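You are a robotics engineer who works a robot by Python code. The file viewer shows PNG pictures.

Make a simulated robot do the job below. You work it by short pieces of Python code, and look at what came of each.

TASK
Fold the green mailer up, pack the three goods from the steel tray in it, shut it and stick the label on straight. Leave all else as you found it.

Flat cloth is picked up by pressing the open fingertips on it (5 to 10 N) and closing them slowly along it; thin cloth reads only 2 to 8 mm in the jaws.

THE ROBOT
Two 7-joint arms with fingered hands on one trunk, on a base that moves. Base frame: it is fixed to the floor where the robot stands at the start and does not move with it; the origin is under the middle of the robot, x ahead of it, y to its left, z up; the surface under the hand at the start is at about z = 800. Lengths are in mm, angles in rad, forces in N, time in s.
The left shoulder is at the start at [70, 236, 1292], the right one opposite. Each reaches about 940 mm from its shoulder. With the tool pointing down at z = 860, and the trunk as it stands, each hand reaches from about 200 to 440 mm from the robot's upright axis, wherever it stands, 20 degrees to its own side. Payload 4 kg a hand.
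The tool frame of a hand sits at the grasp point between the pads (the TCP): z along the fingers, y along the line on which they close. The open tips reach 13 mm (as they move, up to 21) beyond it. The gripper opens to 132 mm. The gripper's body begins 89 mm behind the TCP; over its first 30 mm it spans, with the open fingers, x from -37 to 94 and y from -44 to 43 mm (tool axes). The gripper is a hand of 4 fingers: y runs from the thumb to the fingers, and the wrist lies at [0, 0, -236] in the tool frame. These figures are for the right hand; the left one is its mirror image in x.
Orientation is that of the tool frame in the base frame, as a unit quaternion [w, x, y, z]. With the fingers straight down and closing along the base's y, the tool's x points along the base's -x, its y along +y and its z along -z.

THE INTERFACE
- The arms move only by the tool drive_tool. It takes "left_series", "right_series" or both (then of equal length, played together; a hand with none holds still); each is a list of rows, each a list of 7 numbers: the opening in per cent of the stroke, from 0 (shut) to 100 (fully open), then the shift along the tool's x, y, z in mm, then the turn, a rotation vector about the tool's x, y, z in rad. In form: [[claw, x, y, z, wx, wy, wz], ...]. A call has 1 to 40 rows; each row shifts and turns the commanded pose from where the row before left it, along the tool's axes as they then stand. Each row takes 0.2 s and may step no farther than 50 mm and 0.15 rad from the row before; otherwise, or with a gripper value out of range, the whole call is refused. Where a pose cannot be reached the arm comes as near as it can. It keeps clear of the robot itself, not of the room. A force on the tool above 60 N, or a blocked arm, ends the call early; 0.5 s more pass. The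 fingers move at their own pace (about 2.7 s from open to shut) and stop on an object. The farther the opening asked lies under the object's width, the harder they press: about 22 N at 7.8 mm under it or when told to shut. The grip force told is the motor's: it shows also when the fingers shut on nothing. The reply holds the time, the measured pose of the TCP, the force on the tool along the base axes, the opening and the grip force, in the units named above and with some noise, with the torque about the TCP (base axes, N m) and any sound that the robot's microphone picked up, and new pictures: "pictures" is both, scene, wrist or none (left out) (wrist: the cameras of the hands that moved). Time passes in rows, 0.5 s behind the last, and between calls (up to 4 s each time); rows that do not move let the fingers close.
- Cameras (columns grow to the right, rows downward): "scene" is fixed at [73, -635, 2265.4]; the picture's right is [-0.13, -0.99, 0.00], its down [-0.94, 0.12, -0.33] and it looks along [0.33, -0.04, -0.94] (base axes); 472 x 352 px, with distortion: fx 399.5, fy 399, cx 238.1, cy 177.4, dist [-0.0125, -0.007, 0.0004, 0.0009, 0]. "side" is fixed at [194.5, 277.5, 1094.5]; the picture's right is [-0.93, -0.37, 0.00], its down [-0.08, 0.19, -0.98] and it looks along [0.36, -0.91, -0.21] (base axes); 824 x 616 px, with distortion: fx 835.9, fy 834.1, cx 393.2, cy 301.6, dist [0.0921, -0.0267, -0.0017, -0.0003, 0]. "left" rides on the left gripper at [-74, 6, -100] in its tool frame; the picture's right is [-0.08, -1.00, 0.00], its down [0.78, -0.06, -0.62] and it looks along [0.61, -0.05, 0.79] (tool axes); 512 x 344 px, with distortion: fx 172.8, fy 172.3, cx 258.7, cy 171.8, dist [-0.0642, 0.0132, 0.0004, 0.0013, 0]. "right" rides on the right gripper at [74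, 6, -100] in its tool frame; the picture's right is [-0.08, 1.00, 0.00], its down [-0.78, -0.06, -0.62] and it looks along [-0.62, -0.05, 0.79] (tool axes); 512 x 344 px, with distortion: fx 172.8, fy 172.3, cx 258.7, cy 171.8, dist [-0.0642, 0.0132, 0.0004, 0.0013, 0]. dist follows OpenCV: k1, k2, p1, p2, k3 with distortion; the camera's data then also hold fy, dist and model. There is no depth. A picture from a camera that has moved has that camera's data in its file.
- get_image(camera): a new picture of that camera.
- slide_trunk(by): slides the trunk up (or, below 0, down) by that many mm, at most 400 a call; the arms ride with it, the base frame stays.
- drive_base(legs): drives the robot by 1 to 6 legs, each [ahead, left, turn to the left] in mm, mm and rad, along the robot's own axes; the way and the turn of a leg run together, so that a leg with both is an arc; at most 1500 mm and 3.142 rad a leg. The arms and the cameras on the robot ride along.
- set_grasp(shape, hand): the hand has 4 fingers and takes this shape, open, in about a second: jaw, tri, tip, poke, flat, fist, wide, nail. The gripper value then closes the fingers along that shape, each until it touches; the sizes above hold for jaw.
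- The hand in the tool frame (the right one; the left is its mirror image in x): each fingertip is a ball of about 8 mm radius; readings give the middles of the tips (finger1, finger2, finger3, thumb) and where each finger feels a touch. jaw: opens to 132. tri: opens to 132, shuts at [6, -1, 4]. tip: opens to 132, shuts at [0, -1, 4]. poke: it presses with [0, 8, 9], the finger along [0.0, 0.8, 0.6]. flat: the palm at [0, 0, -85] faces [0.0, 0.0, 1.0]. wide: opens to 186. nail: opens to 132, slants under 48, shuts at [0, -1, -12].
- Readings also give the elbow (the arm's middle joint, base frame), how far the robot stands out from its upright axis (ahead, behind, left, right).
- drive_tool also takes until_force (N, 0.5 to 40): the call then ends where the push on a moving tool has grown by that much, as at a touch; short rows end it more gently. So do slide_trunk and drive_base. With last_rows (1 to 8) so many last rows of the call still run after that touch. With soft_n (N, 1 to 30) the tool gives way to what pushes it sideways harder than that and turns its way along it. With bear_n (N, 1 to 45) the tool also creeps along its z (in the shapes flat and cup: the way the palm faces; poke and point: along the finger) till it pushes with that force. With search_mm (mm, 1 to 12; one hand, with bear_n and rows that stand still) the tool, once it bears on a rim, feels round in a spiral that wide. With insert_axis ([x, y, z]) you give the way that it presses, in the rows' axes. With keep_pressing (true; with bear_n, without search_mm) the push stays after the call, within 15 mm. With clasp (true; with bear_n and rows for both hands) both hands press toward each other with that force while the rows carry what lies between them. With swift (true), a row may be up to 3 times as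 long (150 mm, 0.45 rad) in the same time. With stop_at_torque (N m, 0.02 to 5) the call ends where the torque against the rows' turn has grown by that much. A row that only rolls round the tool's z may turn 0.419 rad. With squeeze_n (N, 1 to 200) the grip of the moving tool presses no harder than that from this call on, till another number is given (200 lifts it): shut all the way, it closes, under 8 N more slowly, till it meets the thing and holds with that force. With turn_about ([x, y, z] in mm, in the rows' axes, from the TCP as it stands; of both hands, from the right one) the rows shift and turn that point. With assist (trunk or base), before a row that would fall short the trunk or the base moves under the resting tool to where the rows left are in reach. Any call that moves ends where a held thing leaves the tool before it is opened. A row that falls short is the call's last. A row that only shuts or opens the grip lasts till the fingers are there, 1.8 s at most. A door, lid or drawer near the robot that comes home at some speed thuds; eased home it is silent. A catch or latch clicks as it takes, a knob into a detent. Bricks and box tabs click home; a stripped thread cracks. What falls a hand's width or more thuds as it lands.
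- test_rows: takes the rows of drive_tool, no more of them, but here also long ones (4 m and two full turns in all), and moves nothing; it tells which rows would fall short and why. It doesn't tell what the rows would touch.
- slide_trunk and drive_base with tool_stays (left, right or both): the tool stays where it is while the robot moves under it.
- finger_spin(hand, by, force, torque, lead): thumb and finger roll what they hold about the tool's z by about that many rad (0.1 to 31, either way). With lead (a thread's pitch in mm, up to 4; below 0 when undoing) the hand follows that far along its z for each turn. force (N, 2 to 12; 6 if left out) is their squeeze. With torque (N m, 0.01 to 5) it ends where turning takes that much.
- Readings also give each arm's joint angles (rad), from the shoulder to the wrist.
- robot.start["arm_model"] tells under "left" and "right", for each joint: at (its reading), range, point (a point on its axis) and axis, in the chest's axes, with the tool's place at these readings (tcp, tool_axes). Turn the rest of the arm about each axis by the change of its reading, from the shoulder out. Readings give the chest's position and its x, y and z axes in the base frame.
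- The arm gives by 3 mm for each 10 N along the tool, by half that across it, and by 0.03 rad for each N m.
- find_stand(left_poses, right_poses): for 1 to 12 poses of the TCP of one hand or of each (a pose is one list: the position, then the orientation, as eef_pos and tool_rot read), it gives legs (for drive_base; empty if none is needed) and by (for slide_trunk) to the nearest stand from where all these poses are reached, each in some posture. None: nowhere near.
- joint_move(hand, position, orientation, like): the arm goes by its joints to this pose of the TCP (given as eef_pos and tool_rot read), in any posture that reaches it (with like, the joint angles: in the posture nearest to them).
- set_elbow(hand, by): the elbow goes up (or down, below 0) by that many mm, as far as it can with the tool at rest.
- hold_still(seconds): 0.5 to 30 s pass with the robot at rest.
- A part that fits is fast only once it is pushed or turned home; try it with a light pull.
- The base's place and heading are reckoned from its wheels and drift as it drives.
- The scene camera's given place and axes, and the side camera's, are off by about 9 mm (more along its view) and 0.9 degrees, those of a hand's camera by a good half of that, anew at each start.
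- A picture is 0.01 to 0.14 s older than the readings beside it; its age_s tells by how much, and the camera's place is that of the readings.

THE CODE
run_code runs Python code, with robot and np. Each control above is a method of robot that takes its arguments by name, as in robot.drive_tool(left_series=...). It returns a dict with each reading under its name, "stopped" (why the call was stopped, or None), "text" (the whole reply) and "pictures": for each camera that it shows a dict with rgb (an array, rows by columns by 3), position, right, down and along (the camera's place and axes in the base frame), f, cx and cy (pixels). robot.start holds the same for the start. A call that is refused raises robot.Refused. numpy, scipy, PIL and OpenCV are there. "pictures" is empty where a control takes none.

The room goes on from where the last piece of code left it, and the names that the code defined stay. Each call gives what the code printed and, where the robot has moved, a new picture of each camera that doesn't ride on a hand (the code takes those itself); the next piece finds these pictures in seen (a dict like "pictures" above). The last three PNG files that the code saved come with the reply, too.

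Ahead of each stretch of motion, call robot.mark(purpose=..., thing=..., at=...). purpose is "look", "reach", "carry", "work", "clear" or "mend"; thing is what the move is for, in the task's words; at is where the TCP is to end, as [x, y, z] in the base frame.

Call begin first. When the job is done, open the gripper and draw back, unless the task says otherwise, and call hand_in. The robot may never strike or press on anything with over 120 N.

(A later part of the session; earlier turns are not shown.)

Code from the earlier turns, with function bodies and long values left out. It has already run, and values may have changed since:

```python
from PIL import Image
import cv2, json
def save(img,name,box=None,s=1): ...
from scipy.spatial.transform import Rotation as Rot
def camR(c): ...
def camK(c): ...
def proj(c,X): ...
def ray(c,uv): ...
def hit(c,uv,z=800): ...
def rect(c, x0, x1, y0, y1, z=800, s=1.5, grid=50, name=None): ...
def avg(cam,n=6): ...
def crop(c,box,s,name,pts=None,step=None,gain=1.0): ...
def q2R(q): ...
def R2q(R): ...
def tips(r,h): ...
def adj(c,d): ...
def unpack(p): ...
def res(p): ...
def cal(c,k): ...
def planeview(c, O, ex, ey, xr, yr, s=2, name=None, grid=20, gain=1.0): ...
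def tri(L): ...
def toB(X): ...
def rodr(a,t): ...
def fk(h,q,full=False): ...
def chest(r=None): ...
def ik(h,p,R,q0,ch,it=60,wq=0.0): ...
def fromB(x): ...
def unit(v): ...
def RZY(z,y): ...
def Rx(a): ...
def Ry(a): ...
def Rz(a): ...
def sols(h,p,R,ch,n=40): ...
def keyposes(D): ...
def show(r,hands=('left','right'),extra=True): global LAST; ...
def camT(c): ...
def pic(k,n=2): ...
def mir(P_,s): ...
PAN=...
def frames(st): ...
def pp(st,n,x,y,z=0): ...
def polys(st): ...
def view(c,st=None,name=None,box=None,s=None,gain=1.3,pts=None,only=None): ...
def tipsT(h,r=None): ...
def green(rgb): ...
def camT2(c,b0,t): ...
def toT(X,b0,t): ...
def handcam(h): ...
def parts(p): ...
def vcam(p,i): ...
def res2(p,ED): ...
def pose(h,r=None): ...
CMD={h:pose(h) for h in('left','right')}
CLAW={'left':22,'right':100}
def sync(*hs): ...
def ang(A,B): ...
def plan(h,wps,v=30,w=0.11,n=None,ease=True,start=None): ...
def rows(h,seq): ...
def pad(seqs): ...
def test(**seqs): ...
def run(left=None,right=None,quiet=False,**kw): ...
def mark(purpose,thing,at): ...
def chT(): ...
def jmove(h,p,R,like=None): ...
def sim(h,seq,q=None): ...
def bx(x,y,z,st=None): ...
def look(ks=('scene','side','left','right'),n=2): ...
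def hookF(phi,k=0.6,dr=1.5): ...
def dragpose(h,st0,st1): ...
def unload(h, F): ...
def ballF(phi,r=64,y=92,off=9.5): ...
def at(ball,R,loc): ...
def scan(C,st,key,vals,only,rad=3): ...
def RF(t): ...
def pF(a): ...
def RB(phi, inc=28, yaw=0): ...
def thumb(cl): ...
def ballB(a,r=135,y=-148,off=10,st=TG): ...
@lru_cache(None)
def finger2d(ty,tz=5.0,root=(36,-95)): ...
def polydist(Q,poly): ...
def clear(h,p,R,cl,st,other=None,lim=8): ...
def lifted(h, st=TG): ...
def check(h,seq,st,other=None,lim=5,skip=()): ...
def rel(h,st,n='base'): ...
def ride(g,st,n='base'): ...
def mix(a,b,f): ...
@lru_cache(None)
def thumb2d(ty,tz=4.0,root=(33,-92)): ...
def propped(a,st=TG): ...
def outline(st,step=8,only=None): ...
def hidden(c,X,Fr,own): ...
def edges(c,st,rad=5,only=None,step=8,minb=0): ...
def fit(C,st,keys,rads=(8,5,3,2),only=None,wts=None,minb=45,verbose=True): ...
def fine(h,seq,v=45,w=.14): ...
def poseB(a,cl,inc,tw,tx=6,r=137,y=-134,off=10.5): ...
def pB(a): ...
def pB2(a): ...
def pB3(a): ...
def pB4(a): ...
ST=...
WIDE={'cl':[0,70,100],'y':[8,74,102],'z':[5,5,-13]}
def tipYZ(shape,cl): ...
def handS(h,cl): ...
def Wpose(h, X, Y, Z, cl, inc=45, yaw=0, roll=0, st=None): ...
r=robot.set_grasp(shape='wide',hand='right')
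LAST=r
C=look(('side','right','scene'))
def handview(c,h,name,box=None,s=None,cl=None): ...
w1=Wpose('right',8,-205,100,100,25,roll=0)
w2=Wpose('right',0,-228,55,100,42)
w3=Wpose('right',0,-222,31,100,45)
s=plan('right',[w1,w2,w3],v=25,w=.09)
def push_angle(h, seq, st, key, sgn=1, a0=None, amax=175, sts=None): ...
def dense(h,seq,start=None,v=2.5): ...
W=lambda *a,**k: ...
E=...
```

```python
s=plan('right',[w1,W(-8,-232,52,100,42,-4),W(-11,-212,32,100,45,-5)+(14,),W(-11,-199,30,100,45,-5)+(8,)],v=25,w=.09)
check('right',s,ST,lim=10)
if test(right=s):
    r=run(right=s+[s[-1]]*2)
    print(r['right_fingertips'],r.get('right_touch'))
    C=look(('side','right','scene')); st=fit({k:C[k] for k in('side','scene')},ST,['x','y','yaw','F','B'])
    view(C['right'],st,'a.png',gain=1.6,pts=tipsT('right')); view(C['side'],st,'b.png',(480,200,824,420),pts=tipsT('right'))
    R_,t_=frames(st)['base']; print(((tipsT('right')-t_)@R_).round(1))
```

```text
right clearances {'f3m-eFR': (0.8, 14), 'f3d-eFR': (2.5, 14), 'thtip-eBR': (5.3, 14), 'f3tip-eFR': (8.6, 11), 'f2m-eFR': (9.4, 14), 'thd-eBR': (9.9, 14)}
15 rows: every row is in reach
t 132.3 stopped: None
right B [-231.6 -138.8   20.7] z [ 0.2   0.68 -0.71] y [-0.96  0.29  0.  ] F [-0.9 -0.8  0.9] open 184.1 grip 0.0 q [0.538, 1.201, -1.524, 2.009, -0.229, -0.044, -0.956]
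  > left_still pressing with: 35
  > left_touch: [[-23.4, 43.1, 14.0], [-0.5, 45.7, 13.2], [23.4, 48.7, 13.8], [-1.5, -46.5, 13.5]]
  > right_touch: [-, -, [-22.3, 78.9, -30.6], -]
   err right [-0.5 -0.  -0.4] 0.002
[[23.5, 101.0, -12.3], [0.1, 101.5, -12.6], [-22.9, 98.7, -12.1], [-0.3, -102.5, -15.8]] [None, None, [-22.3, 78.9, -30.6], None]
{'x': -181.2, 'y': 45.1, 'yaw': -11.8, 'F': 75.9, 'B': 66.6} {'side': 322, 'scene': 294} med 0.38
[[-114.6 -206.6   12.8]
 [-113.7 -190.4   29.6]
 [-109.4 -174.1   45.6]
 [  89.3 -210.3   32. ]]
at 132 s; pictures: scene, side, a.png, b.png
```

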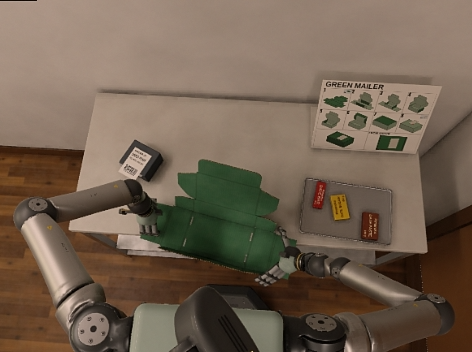

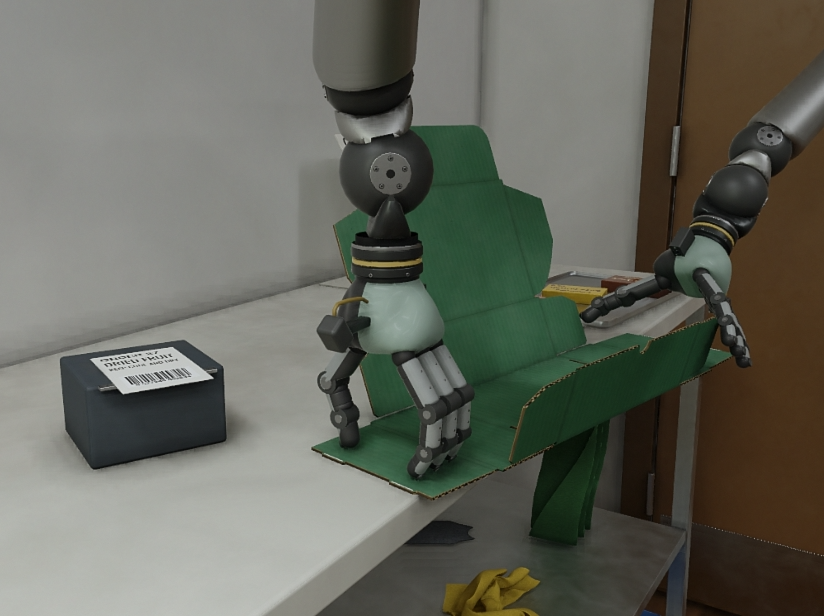

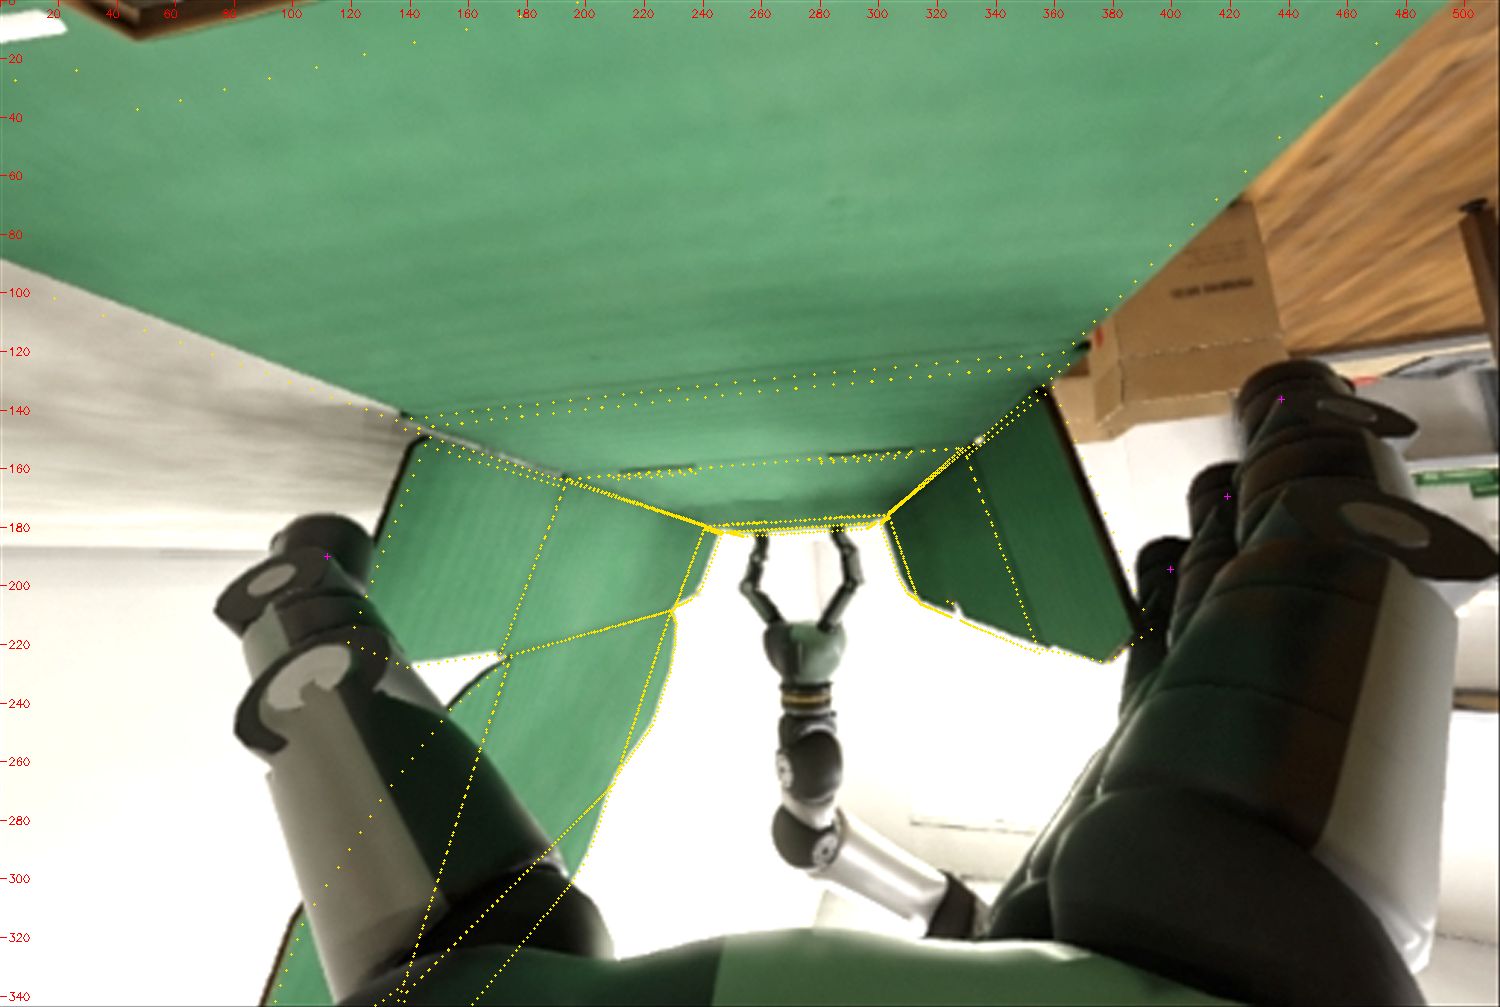

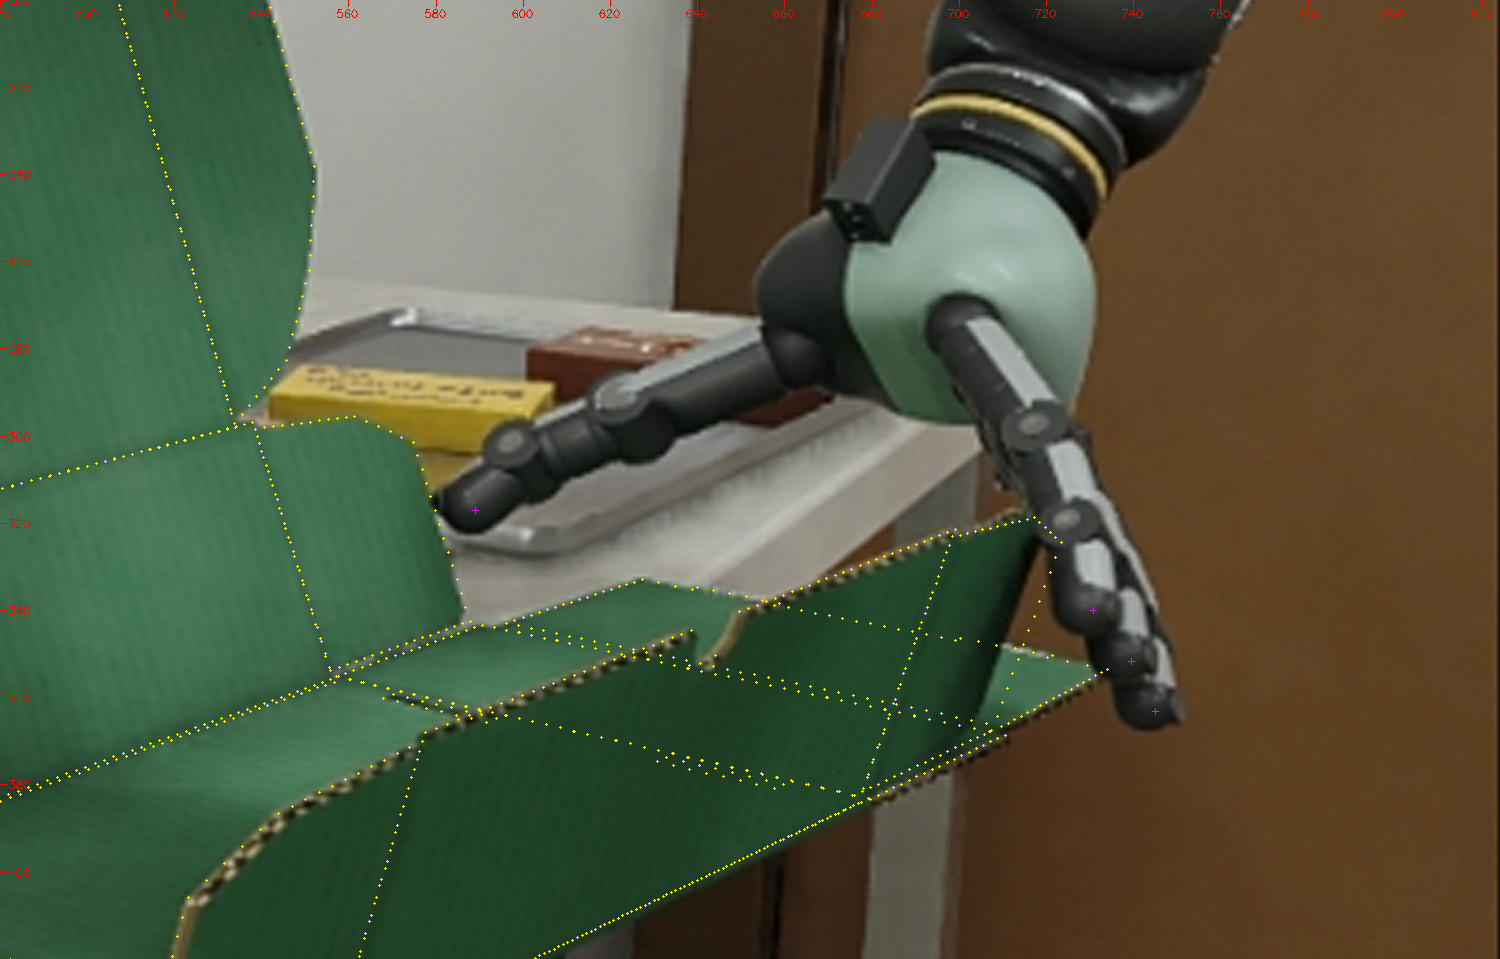

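```python
s=plan('right',[W(13,-200,29,100,45,-4)+(10,),W(14,-184,28,100,45,4)+(8,),E[0]+(5,),E[1]+(4,),E[2]+(4,)],v=10,w=.05)
print(len(s))
if test(right=s):
    r=run(right=s+[s[-1]]*3,until_force=8)
    print(r['right_fingertips'],r.get('right_touch'))
    C=look(('side','right','scene')); st=fit({k:C[k] for k in('side','scene')},ST|{'F':85,'B':78},['x','y','yaw','F','B'],rads=(14,8,5,3,2),only=['F','B','lid','tuck','dL','dR','iL','oL','eFL','eBL','iR','oR','base'])
    view(C['right'],st,'a.png',gain=1.6,pts=tipsT('right')); view(C['side'],st,'b.png',(400,100,824,420),pts=tipsT('right'))
    R_,t_=frames(st)['base']; print(((tipsT('right')-t_)@R_).round(1))
```

```text
16
16 rows: every row is in reach
t 137.2 stopped: None
right B [-216.7 -124.6   39.9] z [ 0.1   0.7  -0.71] y [-0.99  0.14  0.  ] F [ 0.  -0.7 -0.1] open 125.3 grip 13.5 q [0.642, 1.155, -1.491, 1.986, -0.422, 0.017, -0.974]
  > left_still pressing with: 35
  > left_touch: [[-23.5, 43.1, 14.2], [0.5, 45.7, 14.1], [22.6, 47.7, 13.8], [-1.0, -46.3, 12.6]]
  > right_touch: [[19.9, 47.6, 7.8], [-3.3, 56.7, 7.7], -, [-5.7, -61.9, 9.5]]
   err right [ 0.7 -0.2  1.7] 0.003
[[23.3, 54.7, 5.8], [-0.2, 61.7, 7.9], [-22.4, 77.9, 2.0], [0.2, -68.0, 6.0]] [[19.9, 47.6, 7.8], [-3.3, 56.7, 7.7], None, [-5.7, -61.9, 9.5]]
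{'x': -178.3, 'y': 44.8, 'yaw': -11.2, 'F': 84.2, 'B': 78.4} {'side': 237, 'scene': 266} med 0.45
[[ -58.9 -189.1   19.5]
 [ -66.8 -171.5   34.7]
 [ -83.6 -160.9   54.6]
 [  62.7 -165.7   35.3]]
at 138 s; pictures: scene, side, a.png, b.png
```

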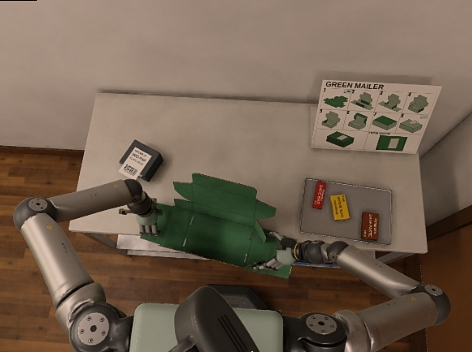

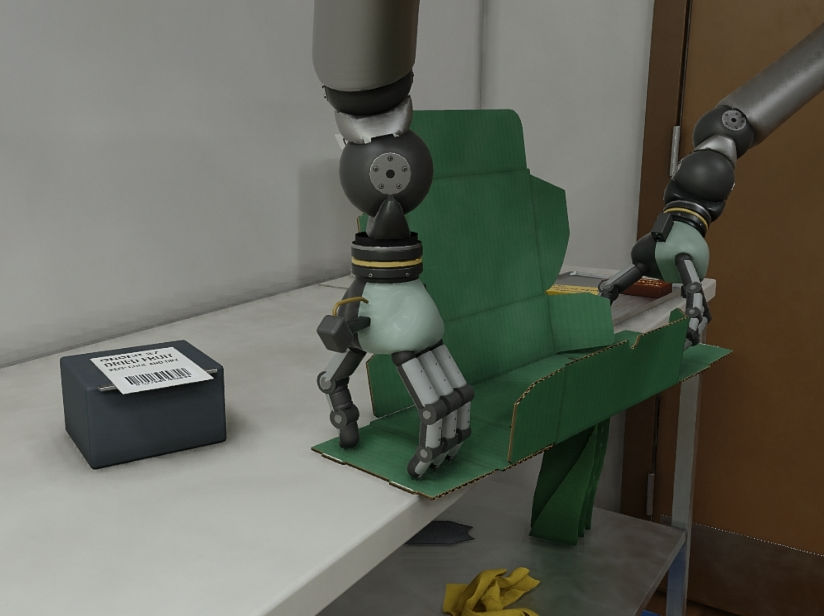

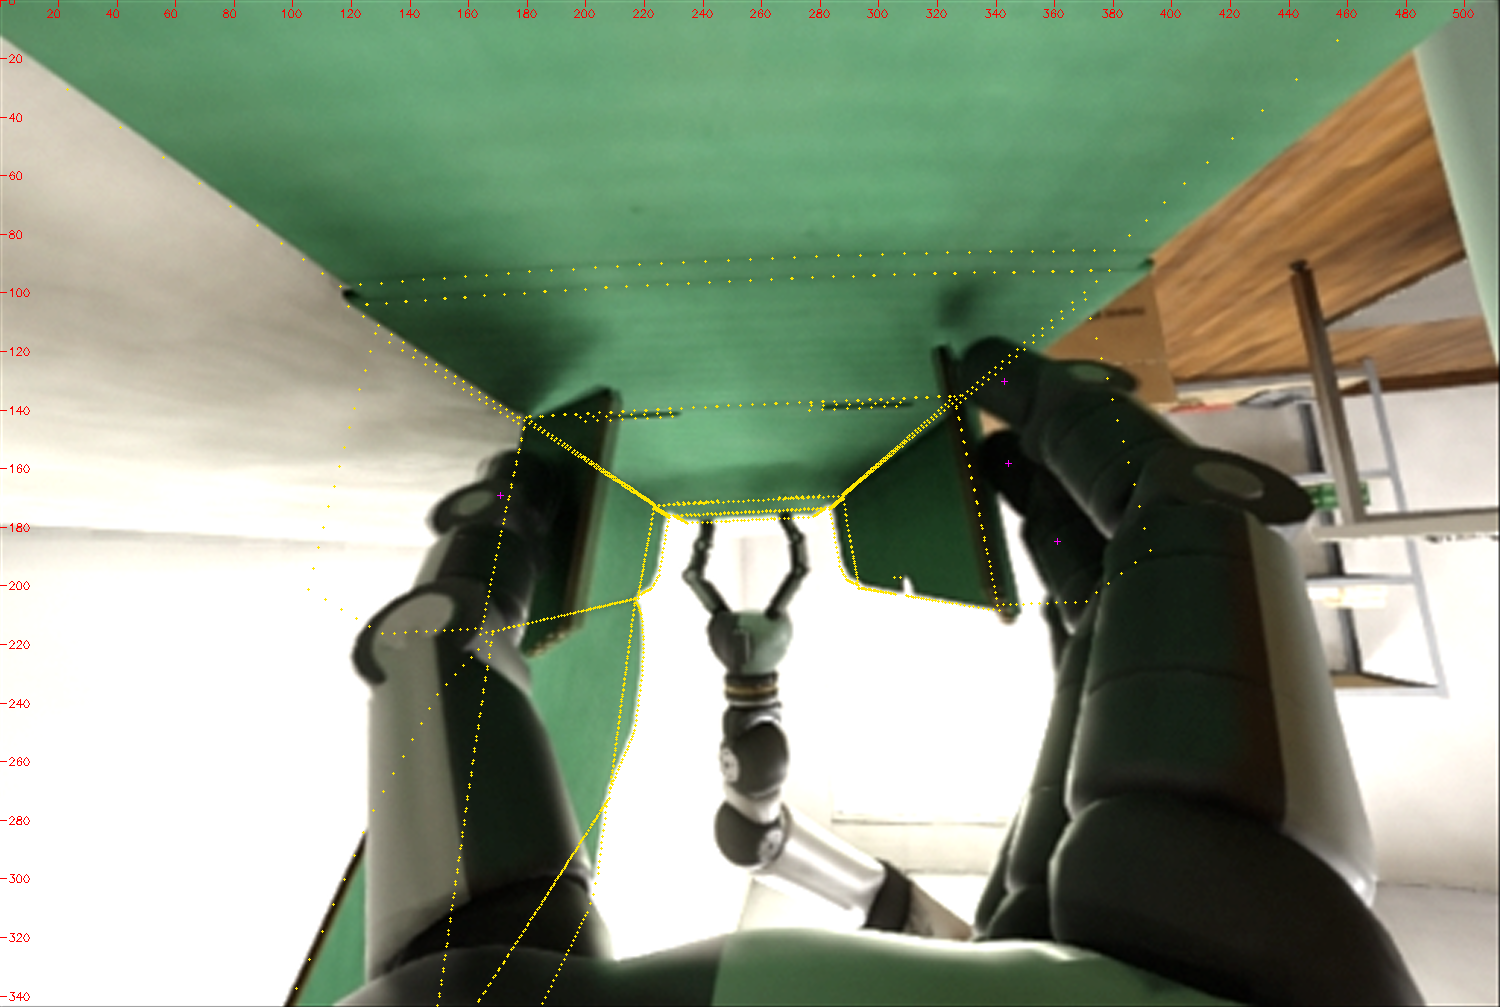

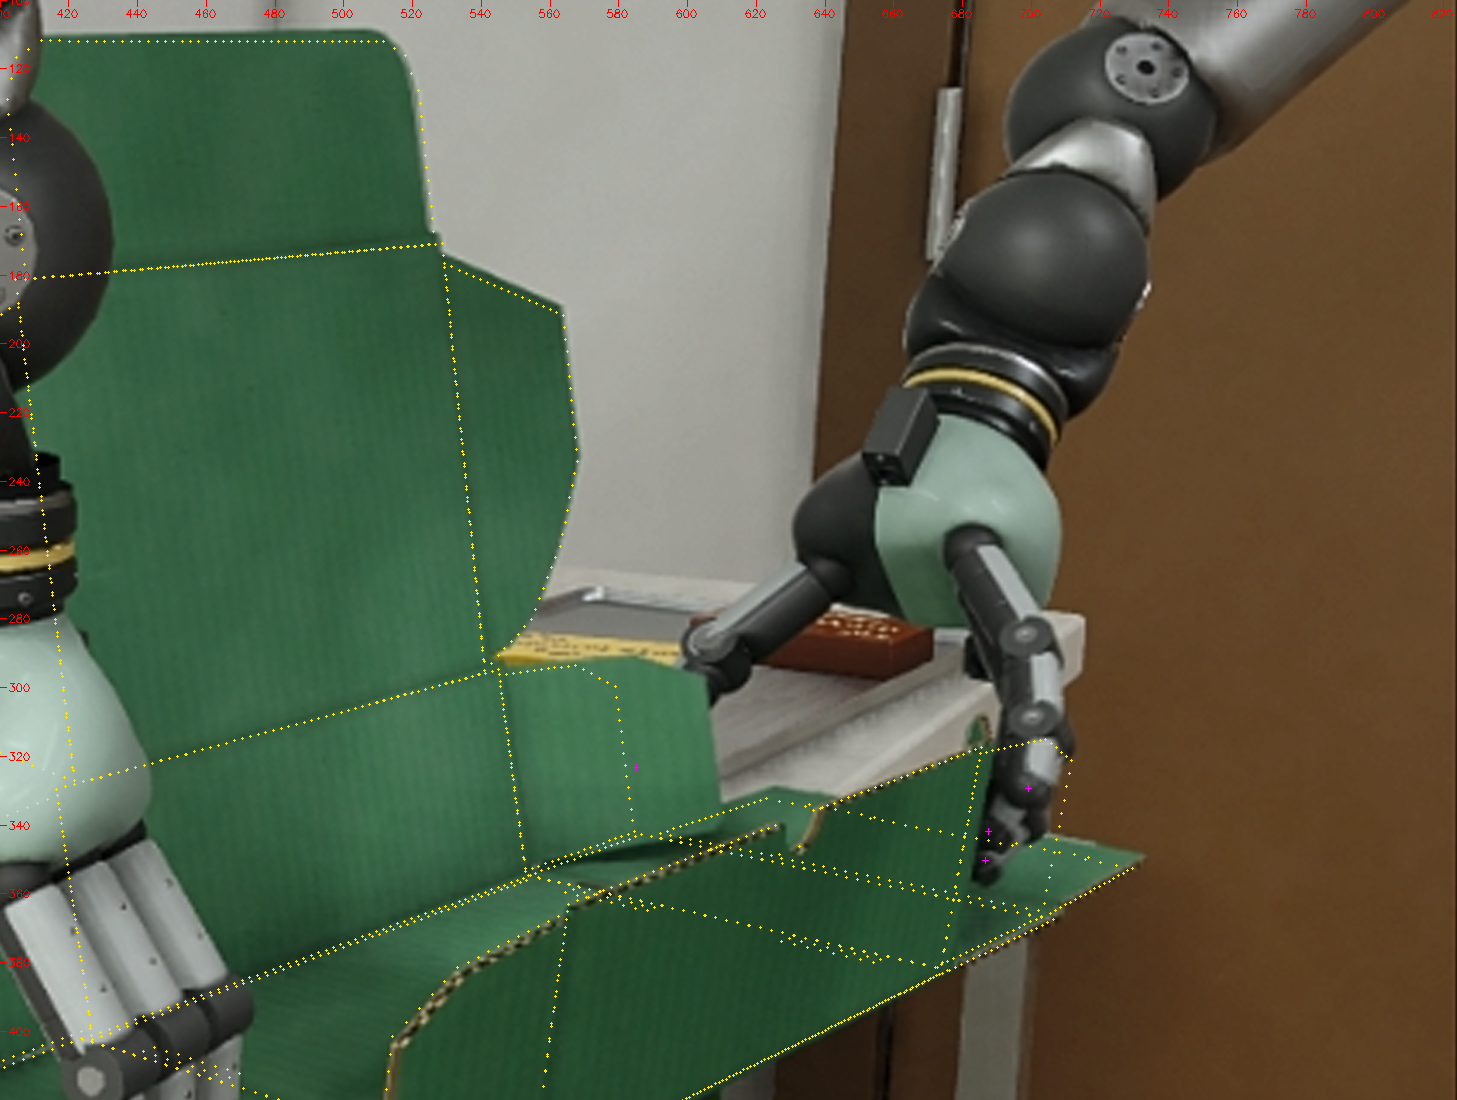

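```python
C=look(('side','right','scene'))
st=fit({k:C[k] for k in('side','scene','right')},ST|{'F':85,'B':79,'eFR':25,'eBR':35},['x','y','yaw','F','B','lid','eFR','eBR'],rads=(10,8,5,3,2))
view(C['right'],st,'a.png',gain=1.6,pts=tipsT('right')); view(C['side'],st,'b.png',(400,100,824,420),pts=tipsT('right'))
print(LAST['text'])
```

```text
{'x': -178.6, 'y': 44.8, 'yaw': -11.3, 'F': 84.6, 'B': 79.3, 'lid': 0.6, 'eFR': 41.7, 'eBR': 54.0} {'side': 277, 'scene': 306, 'right': 220} med 0.35
time_s: 137.2
left_eef_pos: [453.1, -352.4, 815.8]
left_tool_rot: [-0.004, -0.637, 0.771, 0.003]
left_wrist_force: [-1.1, 2.3, 35.2]
left_mean force: [-1.35, 2.06, 34.52]
left_still pressing with: 35
left_ft_torque: [0.17, 0.73, -0.02]
left_opening: 68.5
left_grip_force: 0.2
left_shape: jaw
left_fingertips: [[-23.3, 42.4, 5.0], [0.0, 45.0, 4.8], [23.1, 46.2, 4.2], [-0.4, -42.2, 3.1]]
left_touch: [[-23.5, 43.1, 14.2], [0.5, 45.7, 14.1], [22.6, 47.7, 13.8], [-1.0, -46.3, 12.6]]
left_joint angles: [1.436, 0.794, -2.161, 1.744, -0.908, -0.194, -0.674]
left_elbow: [370.9, -148.8, 1304.4]
right_eef_pos: [286.1, -746.1, 844.0]
right_tool_rot: [0.31, -0.538, 0.751, 0.224]
right_wrist_force: [0.0, -0.8, -1.0]
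right_mean force: [-0.12, -0.74, -0.08]
right_ft_torque: [-0.01, 0.01, -0.05]
right_opening: 125.3
right_grip_force: 13.5
right_shape: wide
right_fingertips: [[23.3, 54.7, 5.8], [-0.2, 61.7, 7.9], [-22.4, 77.9, 2.0], [0.2, -68.0, 6.0]]
right_touch: [[19.9, 47.6, 7.8], [-3.3, 56.7, 7.7], -, [-5.7, -61.9, 9.5]]
right_joint angles: [0.642, 1.155, -1.491, 1.986, -0.422, 0.017, -0.974]
right_elbow: [40.0, -1110.6, 1222.1]
right joints allow a turn about the tool's z of: [4.014, -2.094]
trunk travel left (down, up): [-837.0, 103.0]
robot x, y, heading: [-36.5, -546.1, -0.181]
stands out: [521.0, 288.0, 546.0, 615.0]
chest position: [-34.4, -548.5, 1357.0]
chest axes: [[0.984, -0.1782, -0.0002], [0.1782, 0.984, 0.0017], [-0.0001, -0.0017, 1.0]]
at 138 s; pictures: a.png, b.png
```

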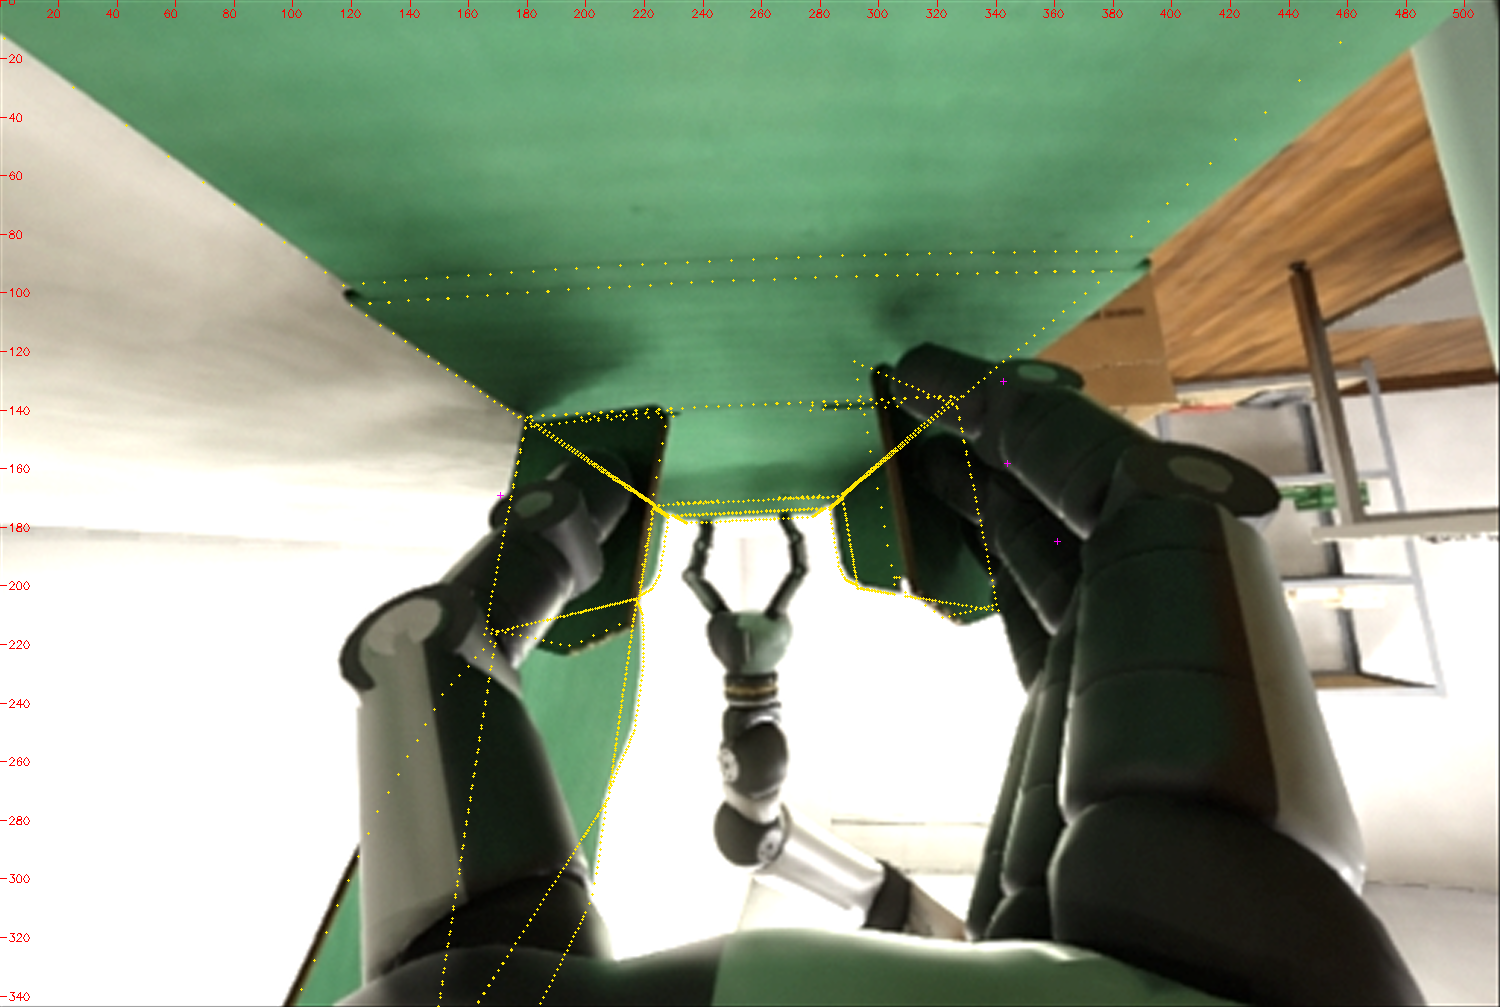

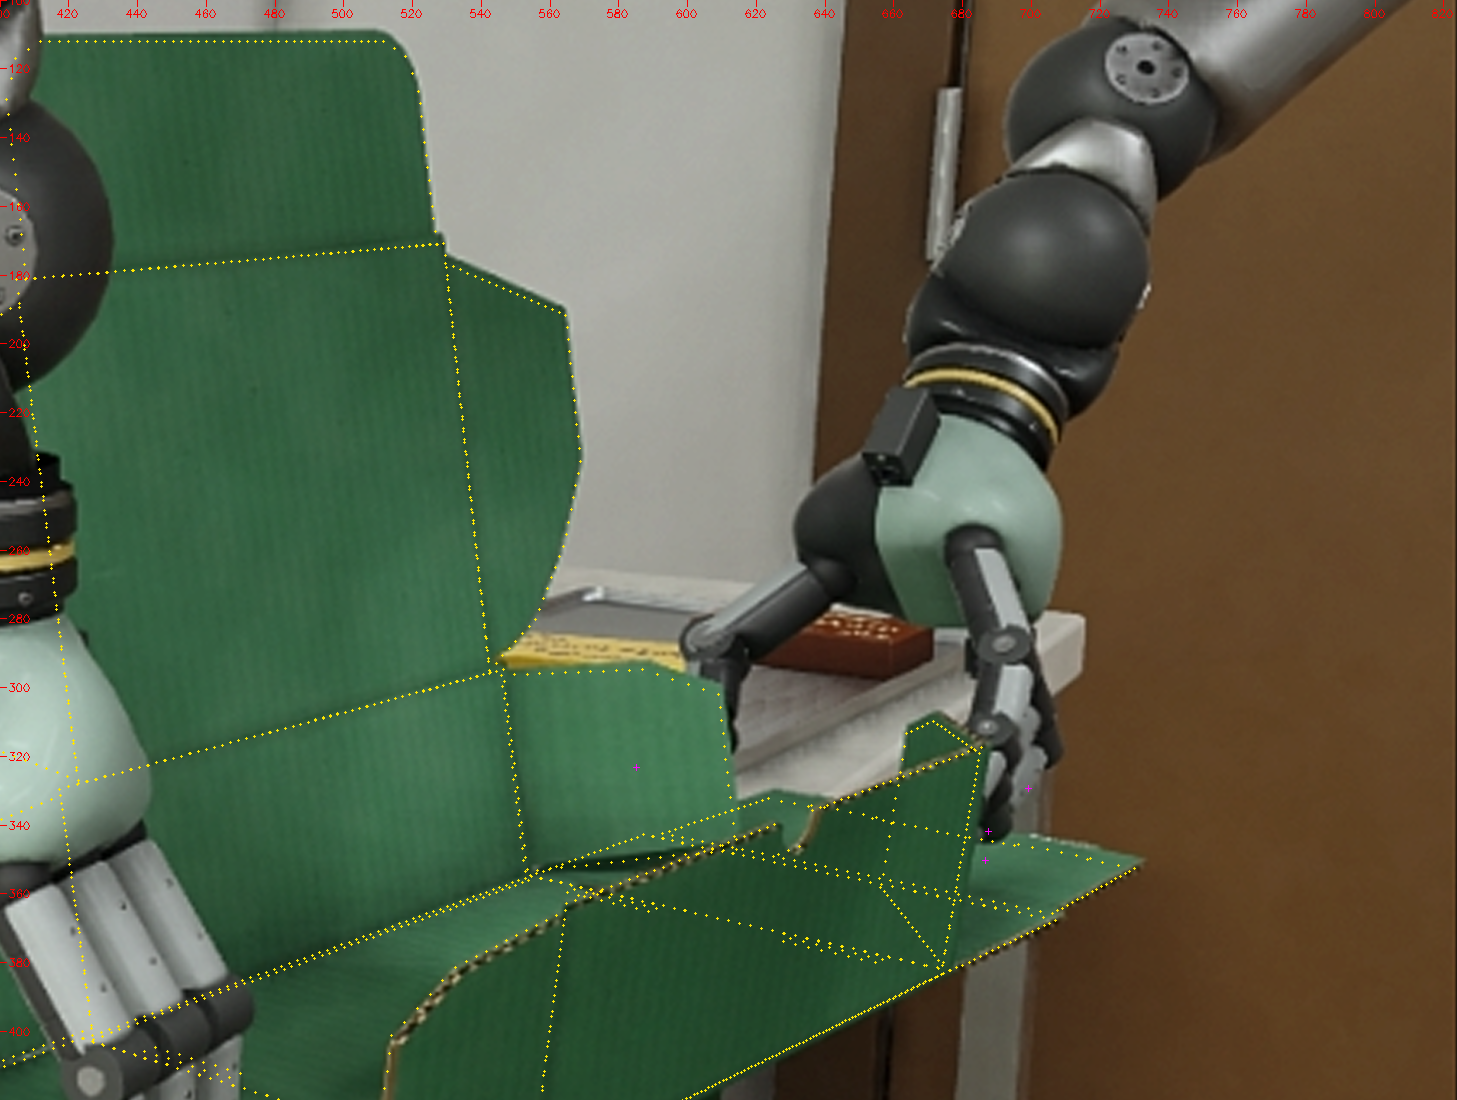

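```python
ST.update({k:st[k] for k in('x','y','yaw')}); 
s=plan('right',[W(0,-150,39,54,45,4),W(0,-125,43,54,45,5)],v=7,w=.05)
r=run(right=s+[s[-1]]*3,until_force=8)
print(r['right_fingertips'],r.get('right_touch'))
def tipsB(h,st=None):
    R_,t_=frames(st or ST)['base']; return ((tipsT(h)-t_)@R_).round(1)
C=look(('side','right','scene'))
st=fit({k:C[k] for k in('side','scene','right')},ST|{'F':78,'B':70,'eFR':100,'eBR':100},['x','y','yaw','F','B','lid','eFR','eBR'],rads=(14,10,8,5,3,2))
view(C['right'],st,'a.png',gain=1.6,pts=tipsT('right')); view(C['side'],st,'b.png',(400,100,824,420),pts=tipsT('right')); print(tipsB('right',st))
```

```text
t 140.9 stopped: None
right B [-203.5  -81.5   46.6] z [ 0.08  0.7  -0.71] y [-0.99  0.11 -0.  ] F [-0.4 -3.1 -0.1] open 98.8 grip 0.1 q [0.703, 1.058, -1.508, 1.981, -0.463, -0.042, -0.925]
  > left_still pressing with: 35
  > left_touch: [[-22.8, 43.1, 14.1], [0.1, 45.0, 13.7], [23.0, 48.4, 14.0], [-0.4, -47.4, 12.9]]
  > right_touch: [-, -, [-27.7, 61.5, 13.2], [-5.8, -65.4, 12.8]]
   err right [ 0.9 -0.7  0.4] 0.003
[[23.0, 57.7, 5.0], [0.0, 58.4, 4.9], [-23.1, 58.4, 5.7], [-0.3, -59.5, 4.4]] [None, None, [-27.7, 61.5, 13.2], [-5.8, -65.4, 12.8]]
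{'x': -177.2, 'y': 45.3, 'yaw': -10.7, 'F': 77.7, 'B': 65.9, 'lid': -3.3, 'eFR': 94.3, 'eBR': 105.2} {'side': 200, 'scene': 299, 'right': 81} med 0.52
[[ -58.7 -146.6   26.7]
 [ -60.7 -130.5   43.1]
 [ -62.  -113.7   58.8]
 [  56.9 -121.6   43.8]]
at 141 s; pictures: scene, side, a.png, b.png
```

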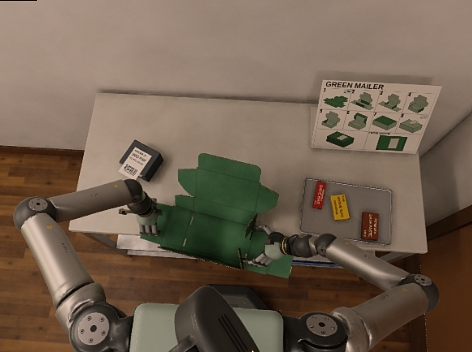

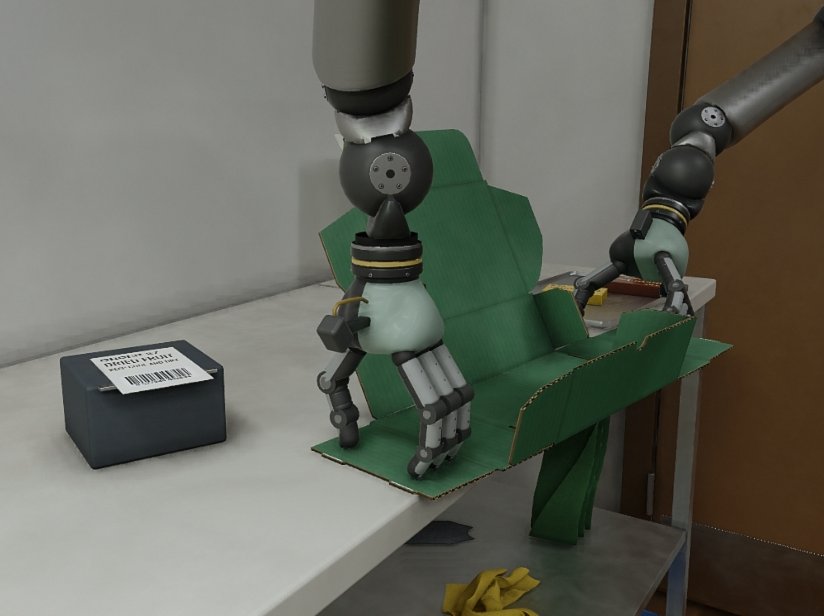

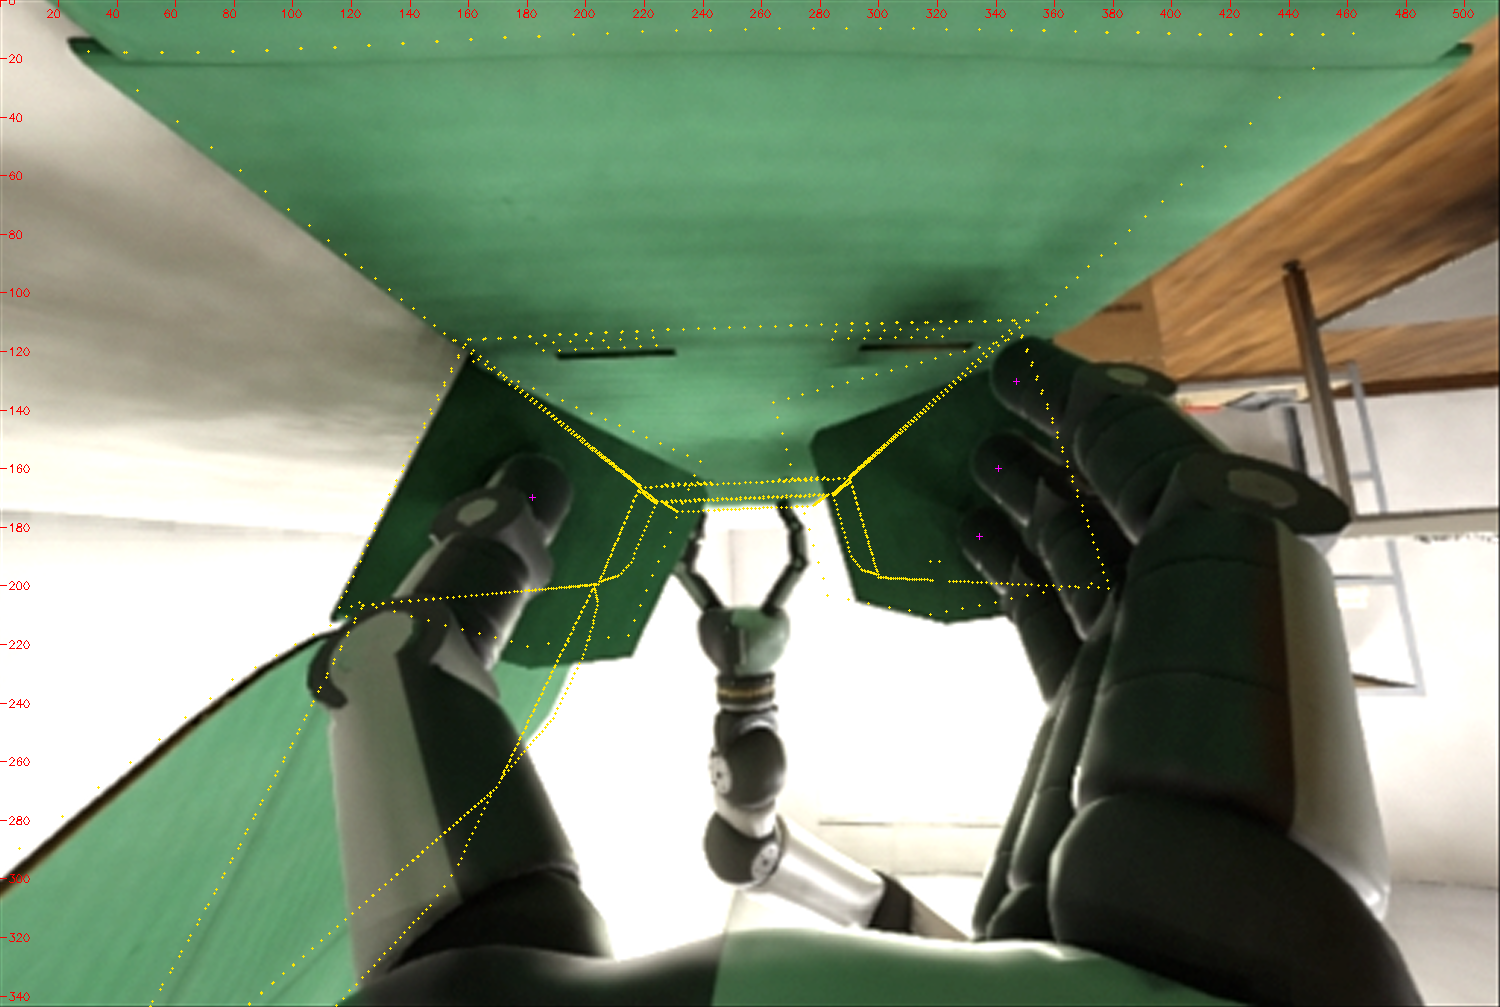

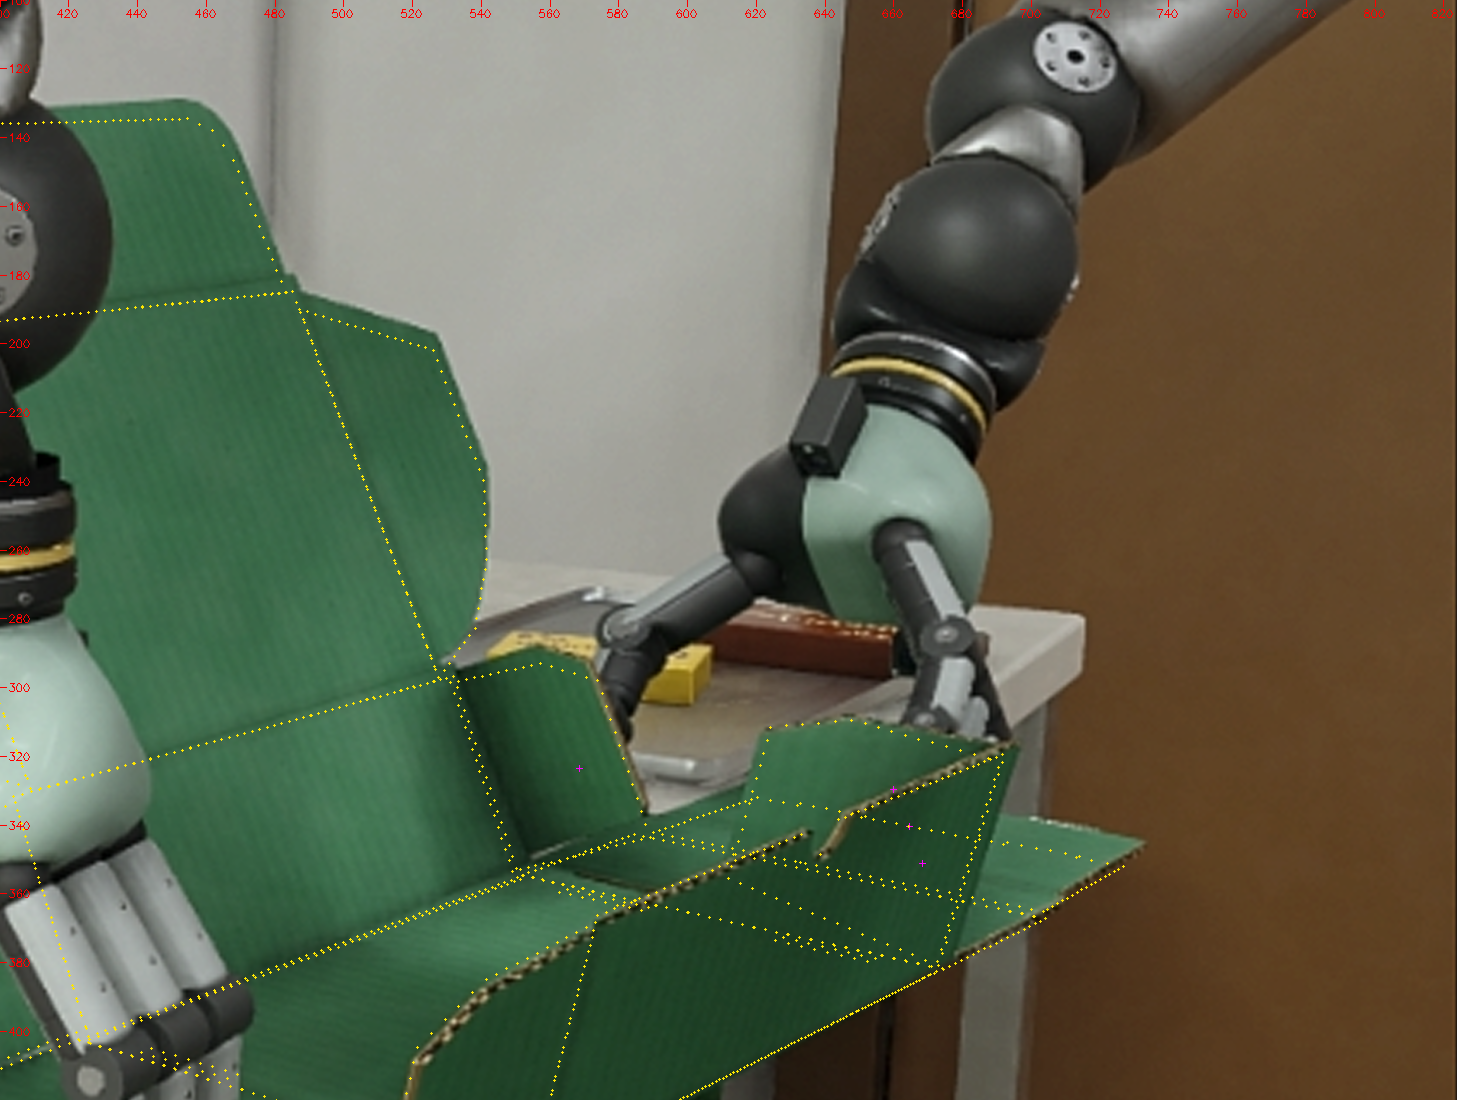

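```python
st=fit({k:C[k] for k in('side','scene','right')},ST|{'F':75,'B':64,'eFR':110,'eBR':105,'roll':-1,'z':2,'oL':1},['x','y','z','yaw','roll','F','B','lid','eFR','eBR','oR','oL'],rads=(8,5,3,2))
view(C['right'],st,'a.png',gain=1.6,pts=tipsT('right')); view(C['side'],st,'b.png',(400,100,824,420),pts=tipsT('right')); print(tipsB('right',st))
cur=(*CMD['right'],54)
print(push_angle('right',[cur],st,'eFR',a0=90),push_angle('right',[cur],st,'eBR',a0=90))
for F_,B_ in((st['F'],st['B']),(68,56)):
  for e in(W(1,-95,41,52,45,6),W(1,-88,41,52,45,7)):
    s2=st|{'F':F_,'B':B_}; D=dense('right',[e])
    a=push_angle('right',D,s2,'eFR',a0=90); b=push_angle('right',D,s2,'eBR',a0=90); print(round(F_),round(B_),a[-1],b[-1])
    check('right',D,[s2|{'eFR':x[0],'eBR':y[0]} for x,y in zip(a,b)],lim=8,skip=('eFR','eBR'))
```

```text
{'x': -180.4, 'y': 45.2, 'z': 3.4, 'yaw': -11.6, 'roll': -1.6, 'F': 77.3, 'B': 61.8, 'lid': 1.8, 'eFR': 115.6, 'eBR': 109.0, 'oR': 0.1, 'oL': 1.6} {'side': 305, 'scene': 324, 'right': 121} med 0.3
[[ -53.5 -147.3   19.2]
 [ -55.7 -131.7   36. ]
 [ -57.3 -115.3   52.3]
 [  61.7 -121.1   37.1]]
[(114, ('f3tip', [-126.0, -149.0, -10.0]))] [(105, ('thtip', [104.0, -150.0, -11.0]))]
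77 62 (146, ('f3tip', [-125.0, -165.0, -9.0])) (145, ('thtip', [102.0, -162.0, -10.0]))
right clearances {}
77 62 (150, ('f3tip', [-125.0, -169.0, -9.0])) (150, ('thtip', [102.0, -168.0, -10.0]))
right clearances {}
68 56 (140, ('f3tip', [-119.0, -170.0, -10.0])) (143, ('thtip', [99.0, -163.0, -11.0]))
right clearances {}
68 56 (144, ('f3tip', [-119.0, -174.0, -10.0])) (148, ('thtip', [99.0, -169.0, -10.0]))
right clearances {}
at 141 s; pictures: a.png, b.png
```

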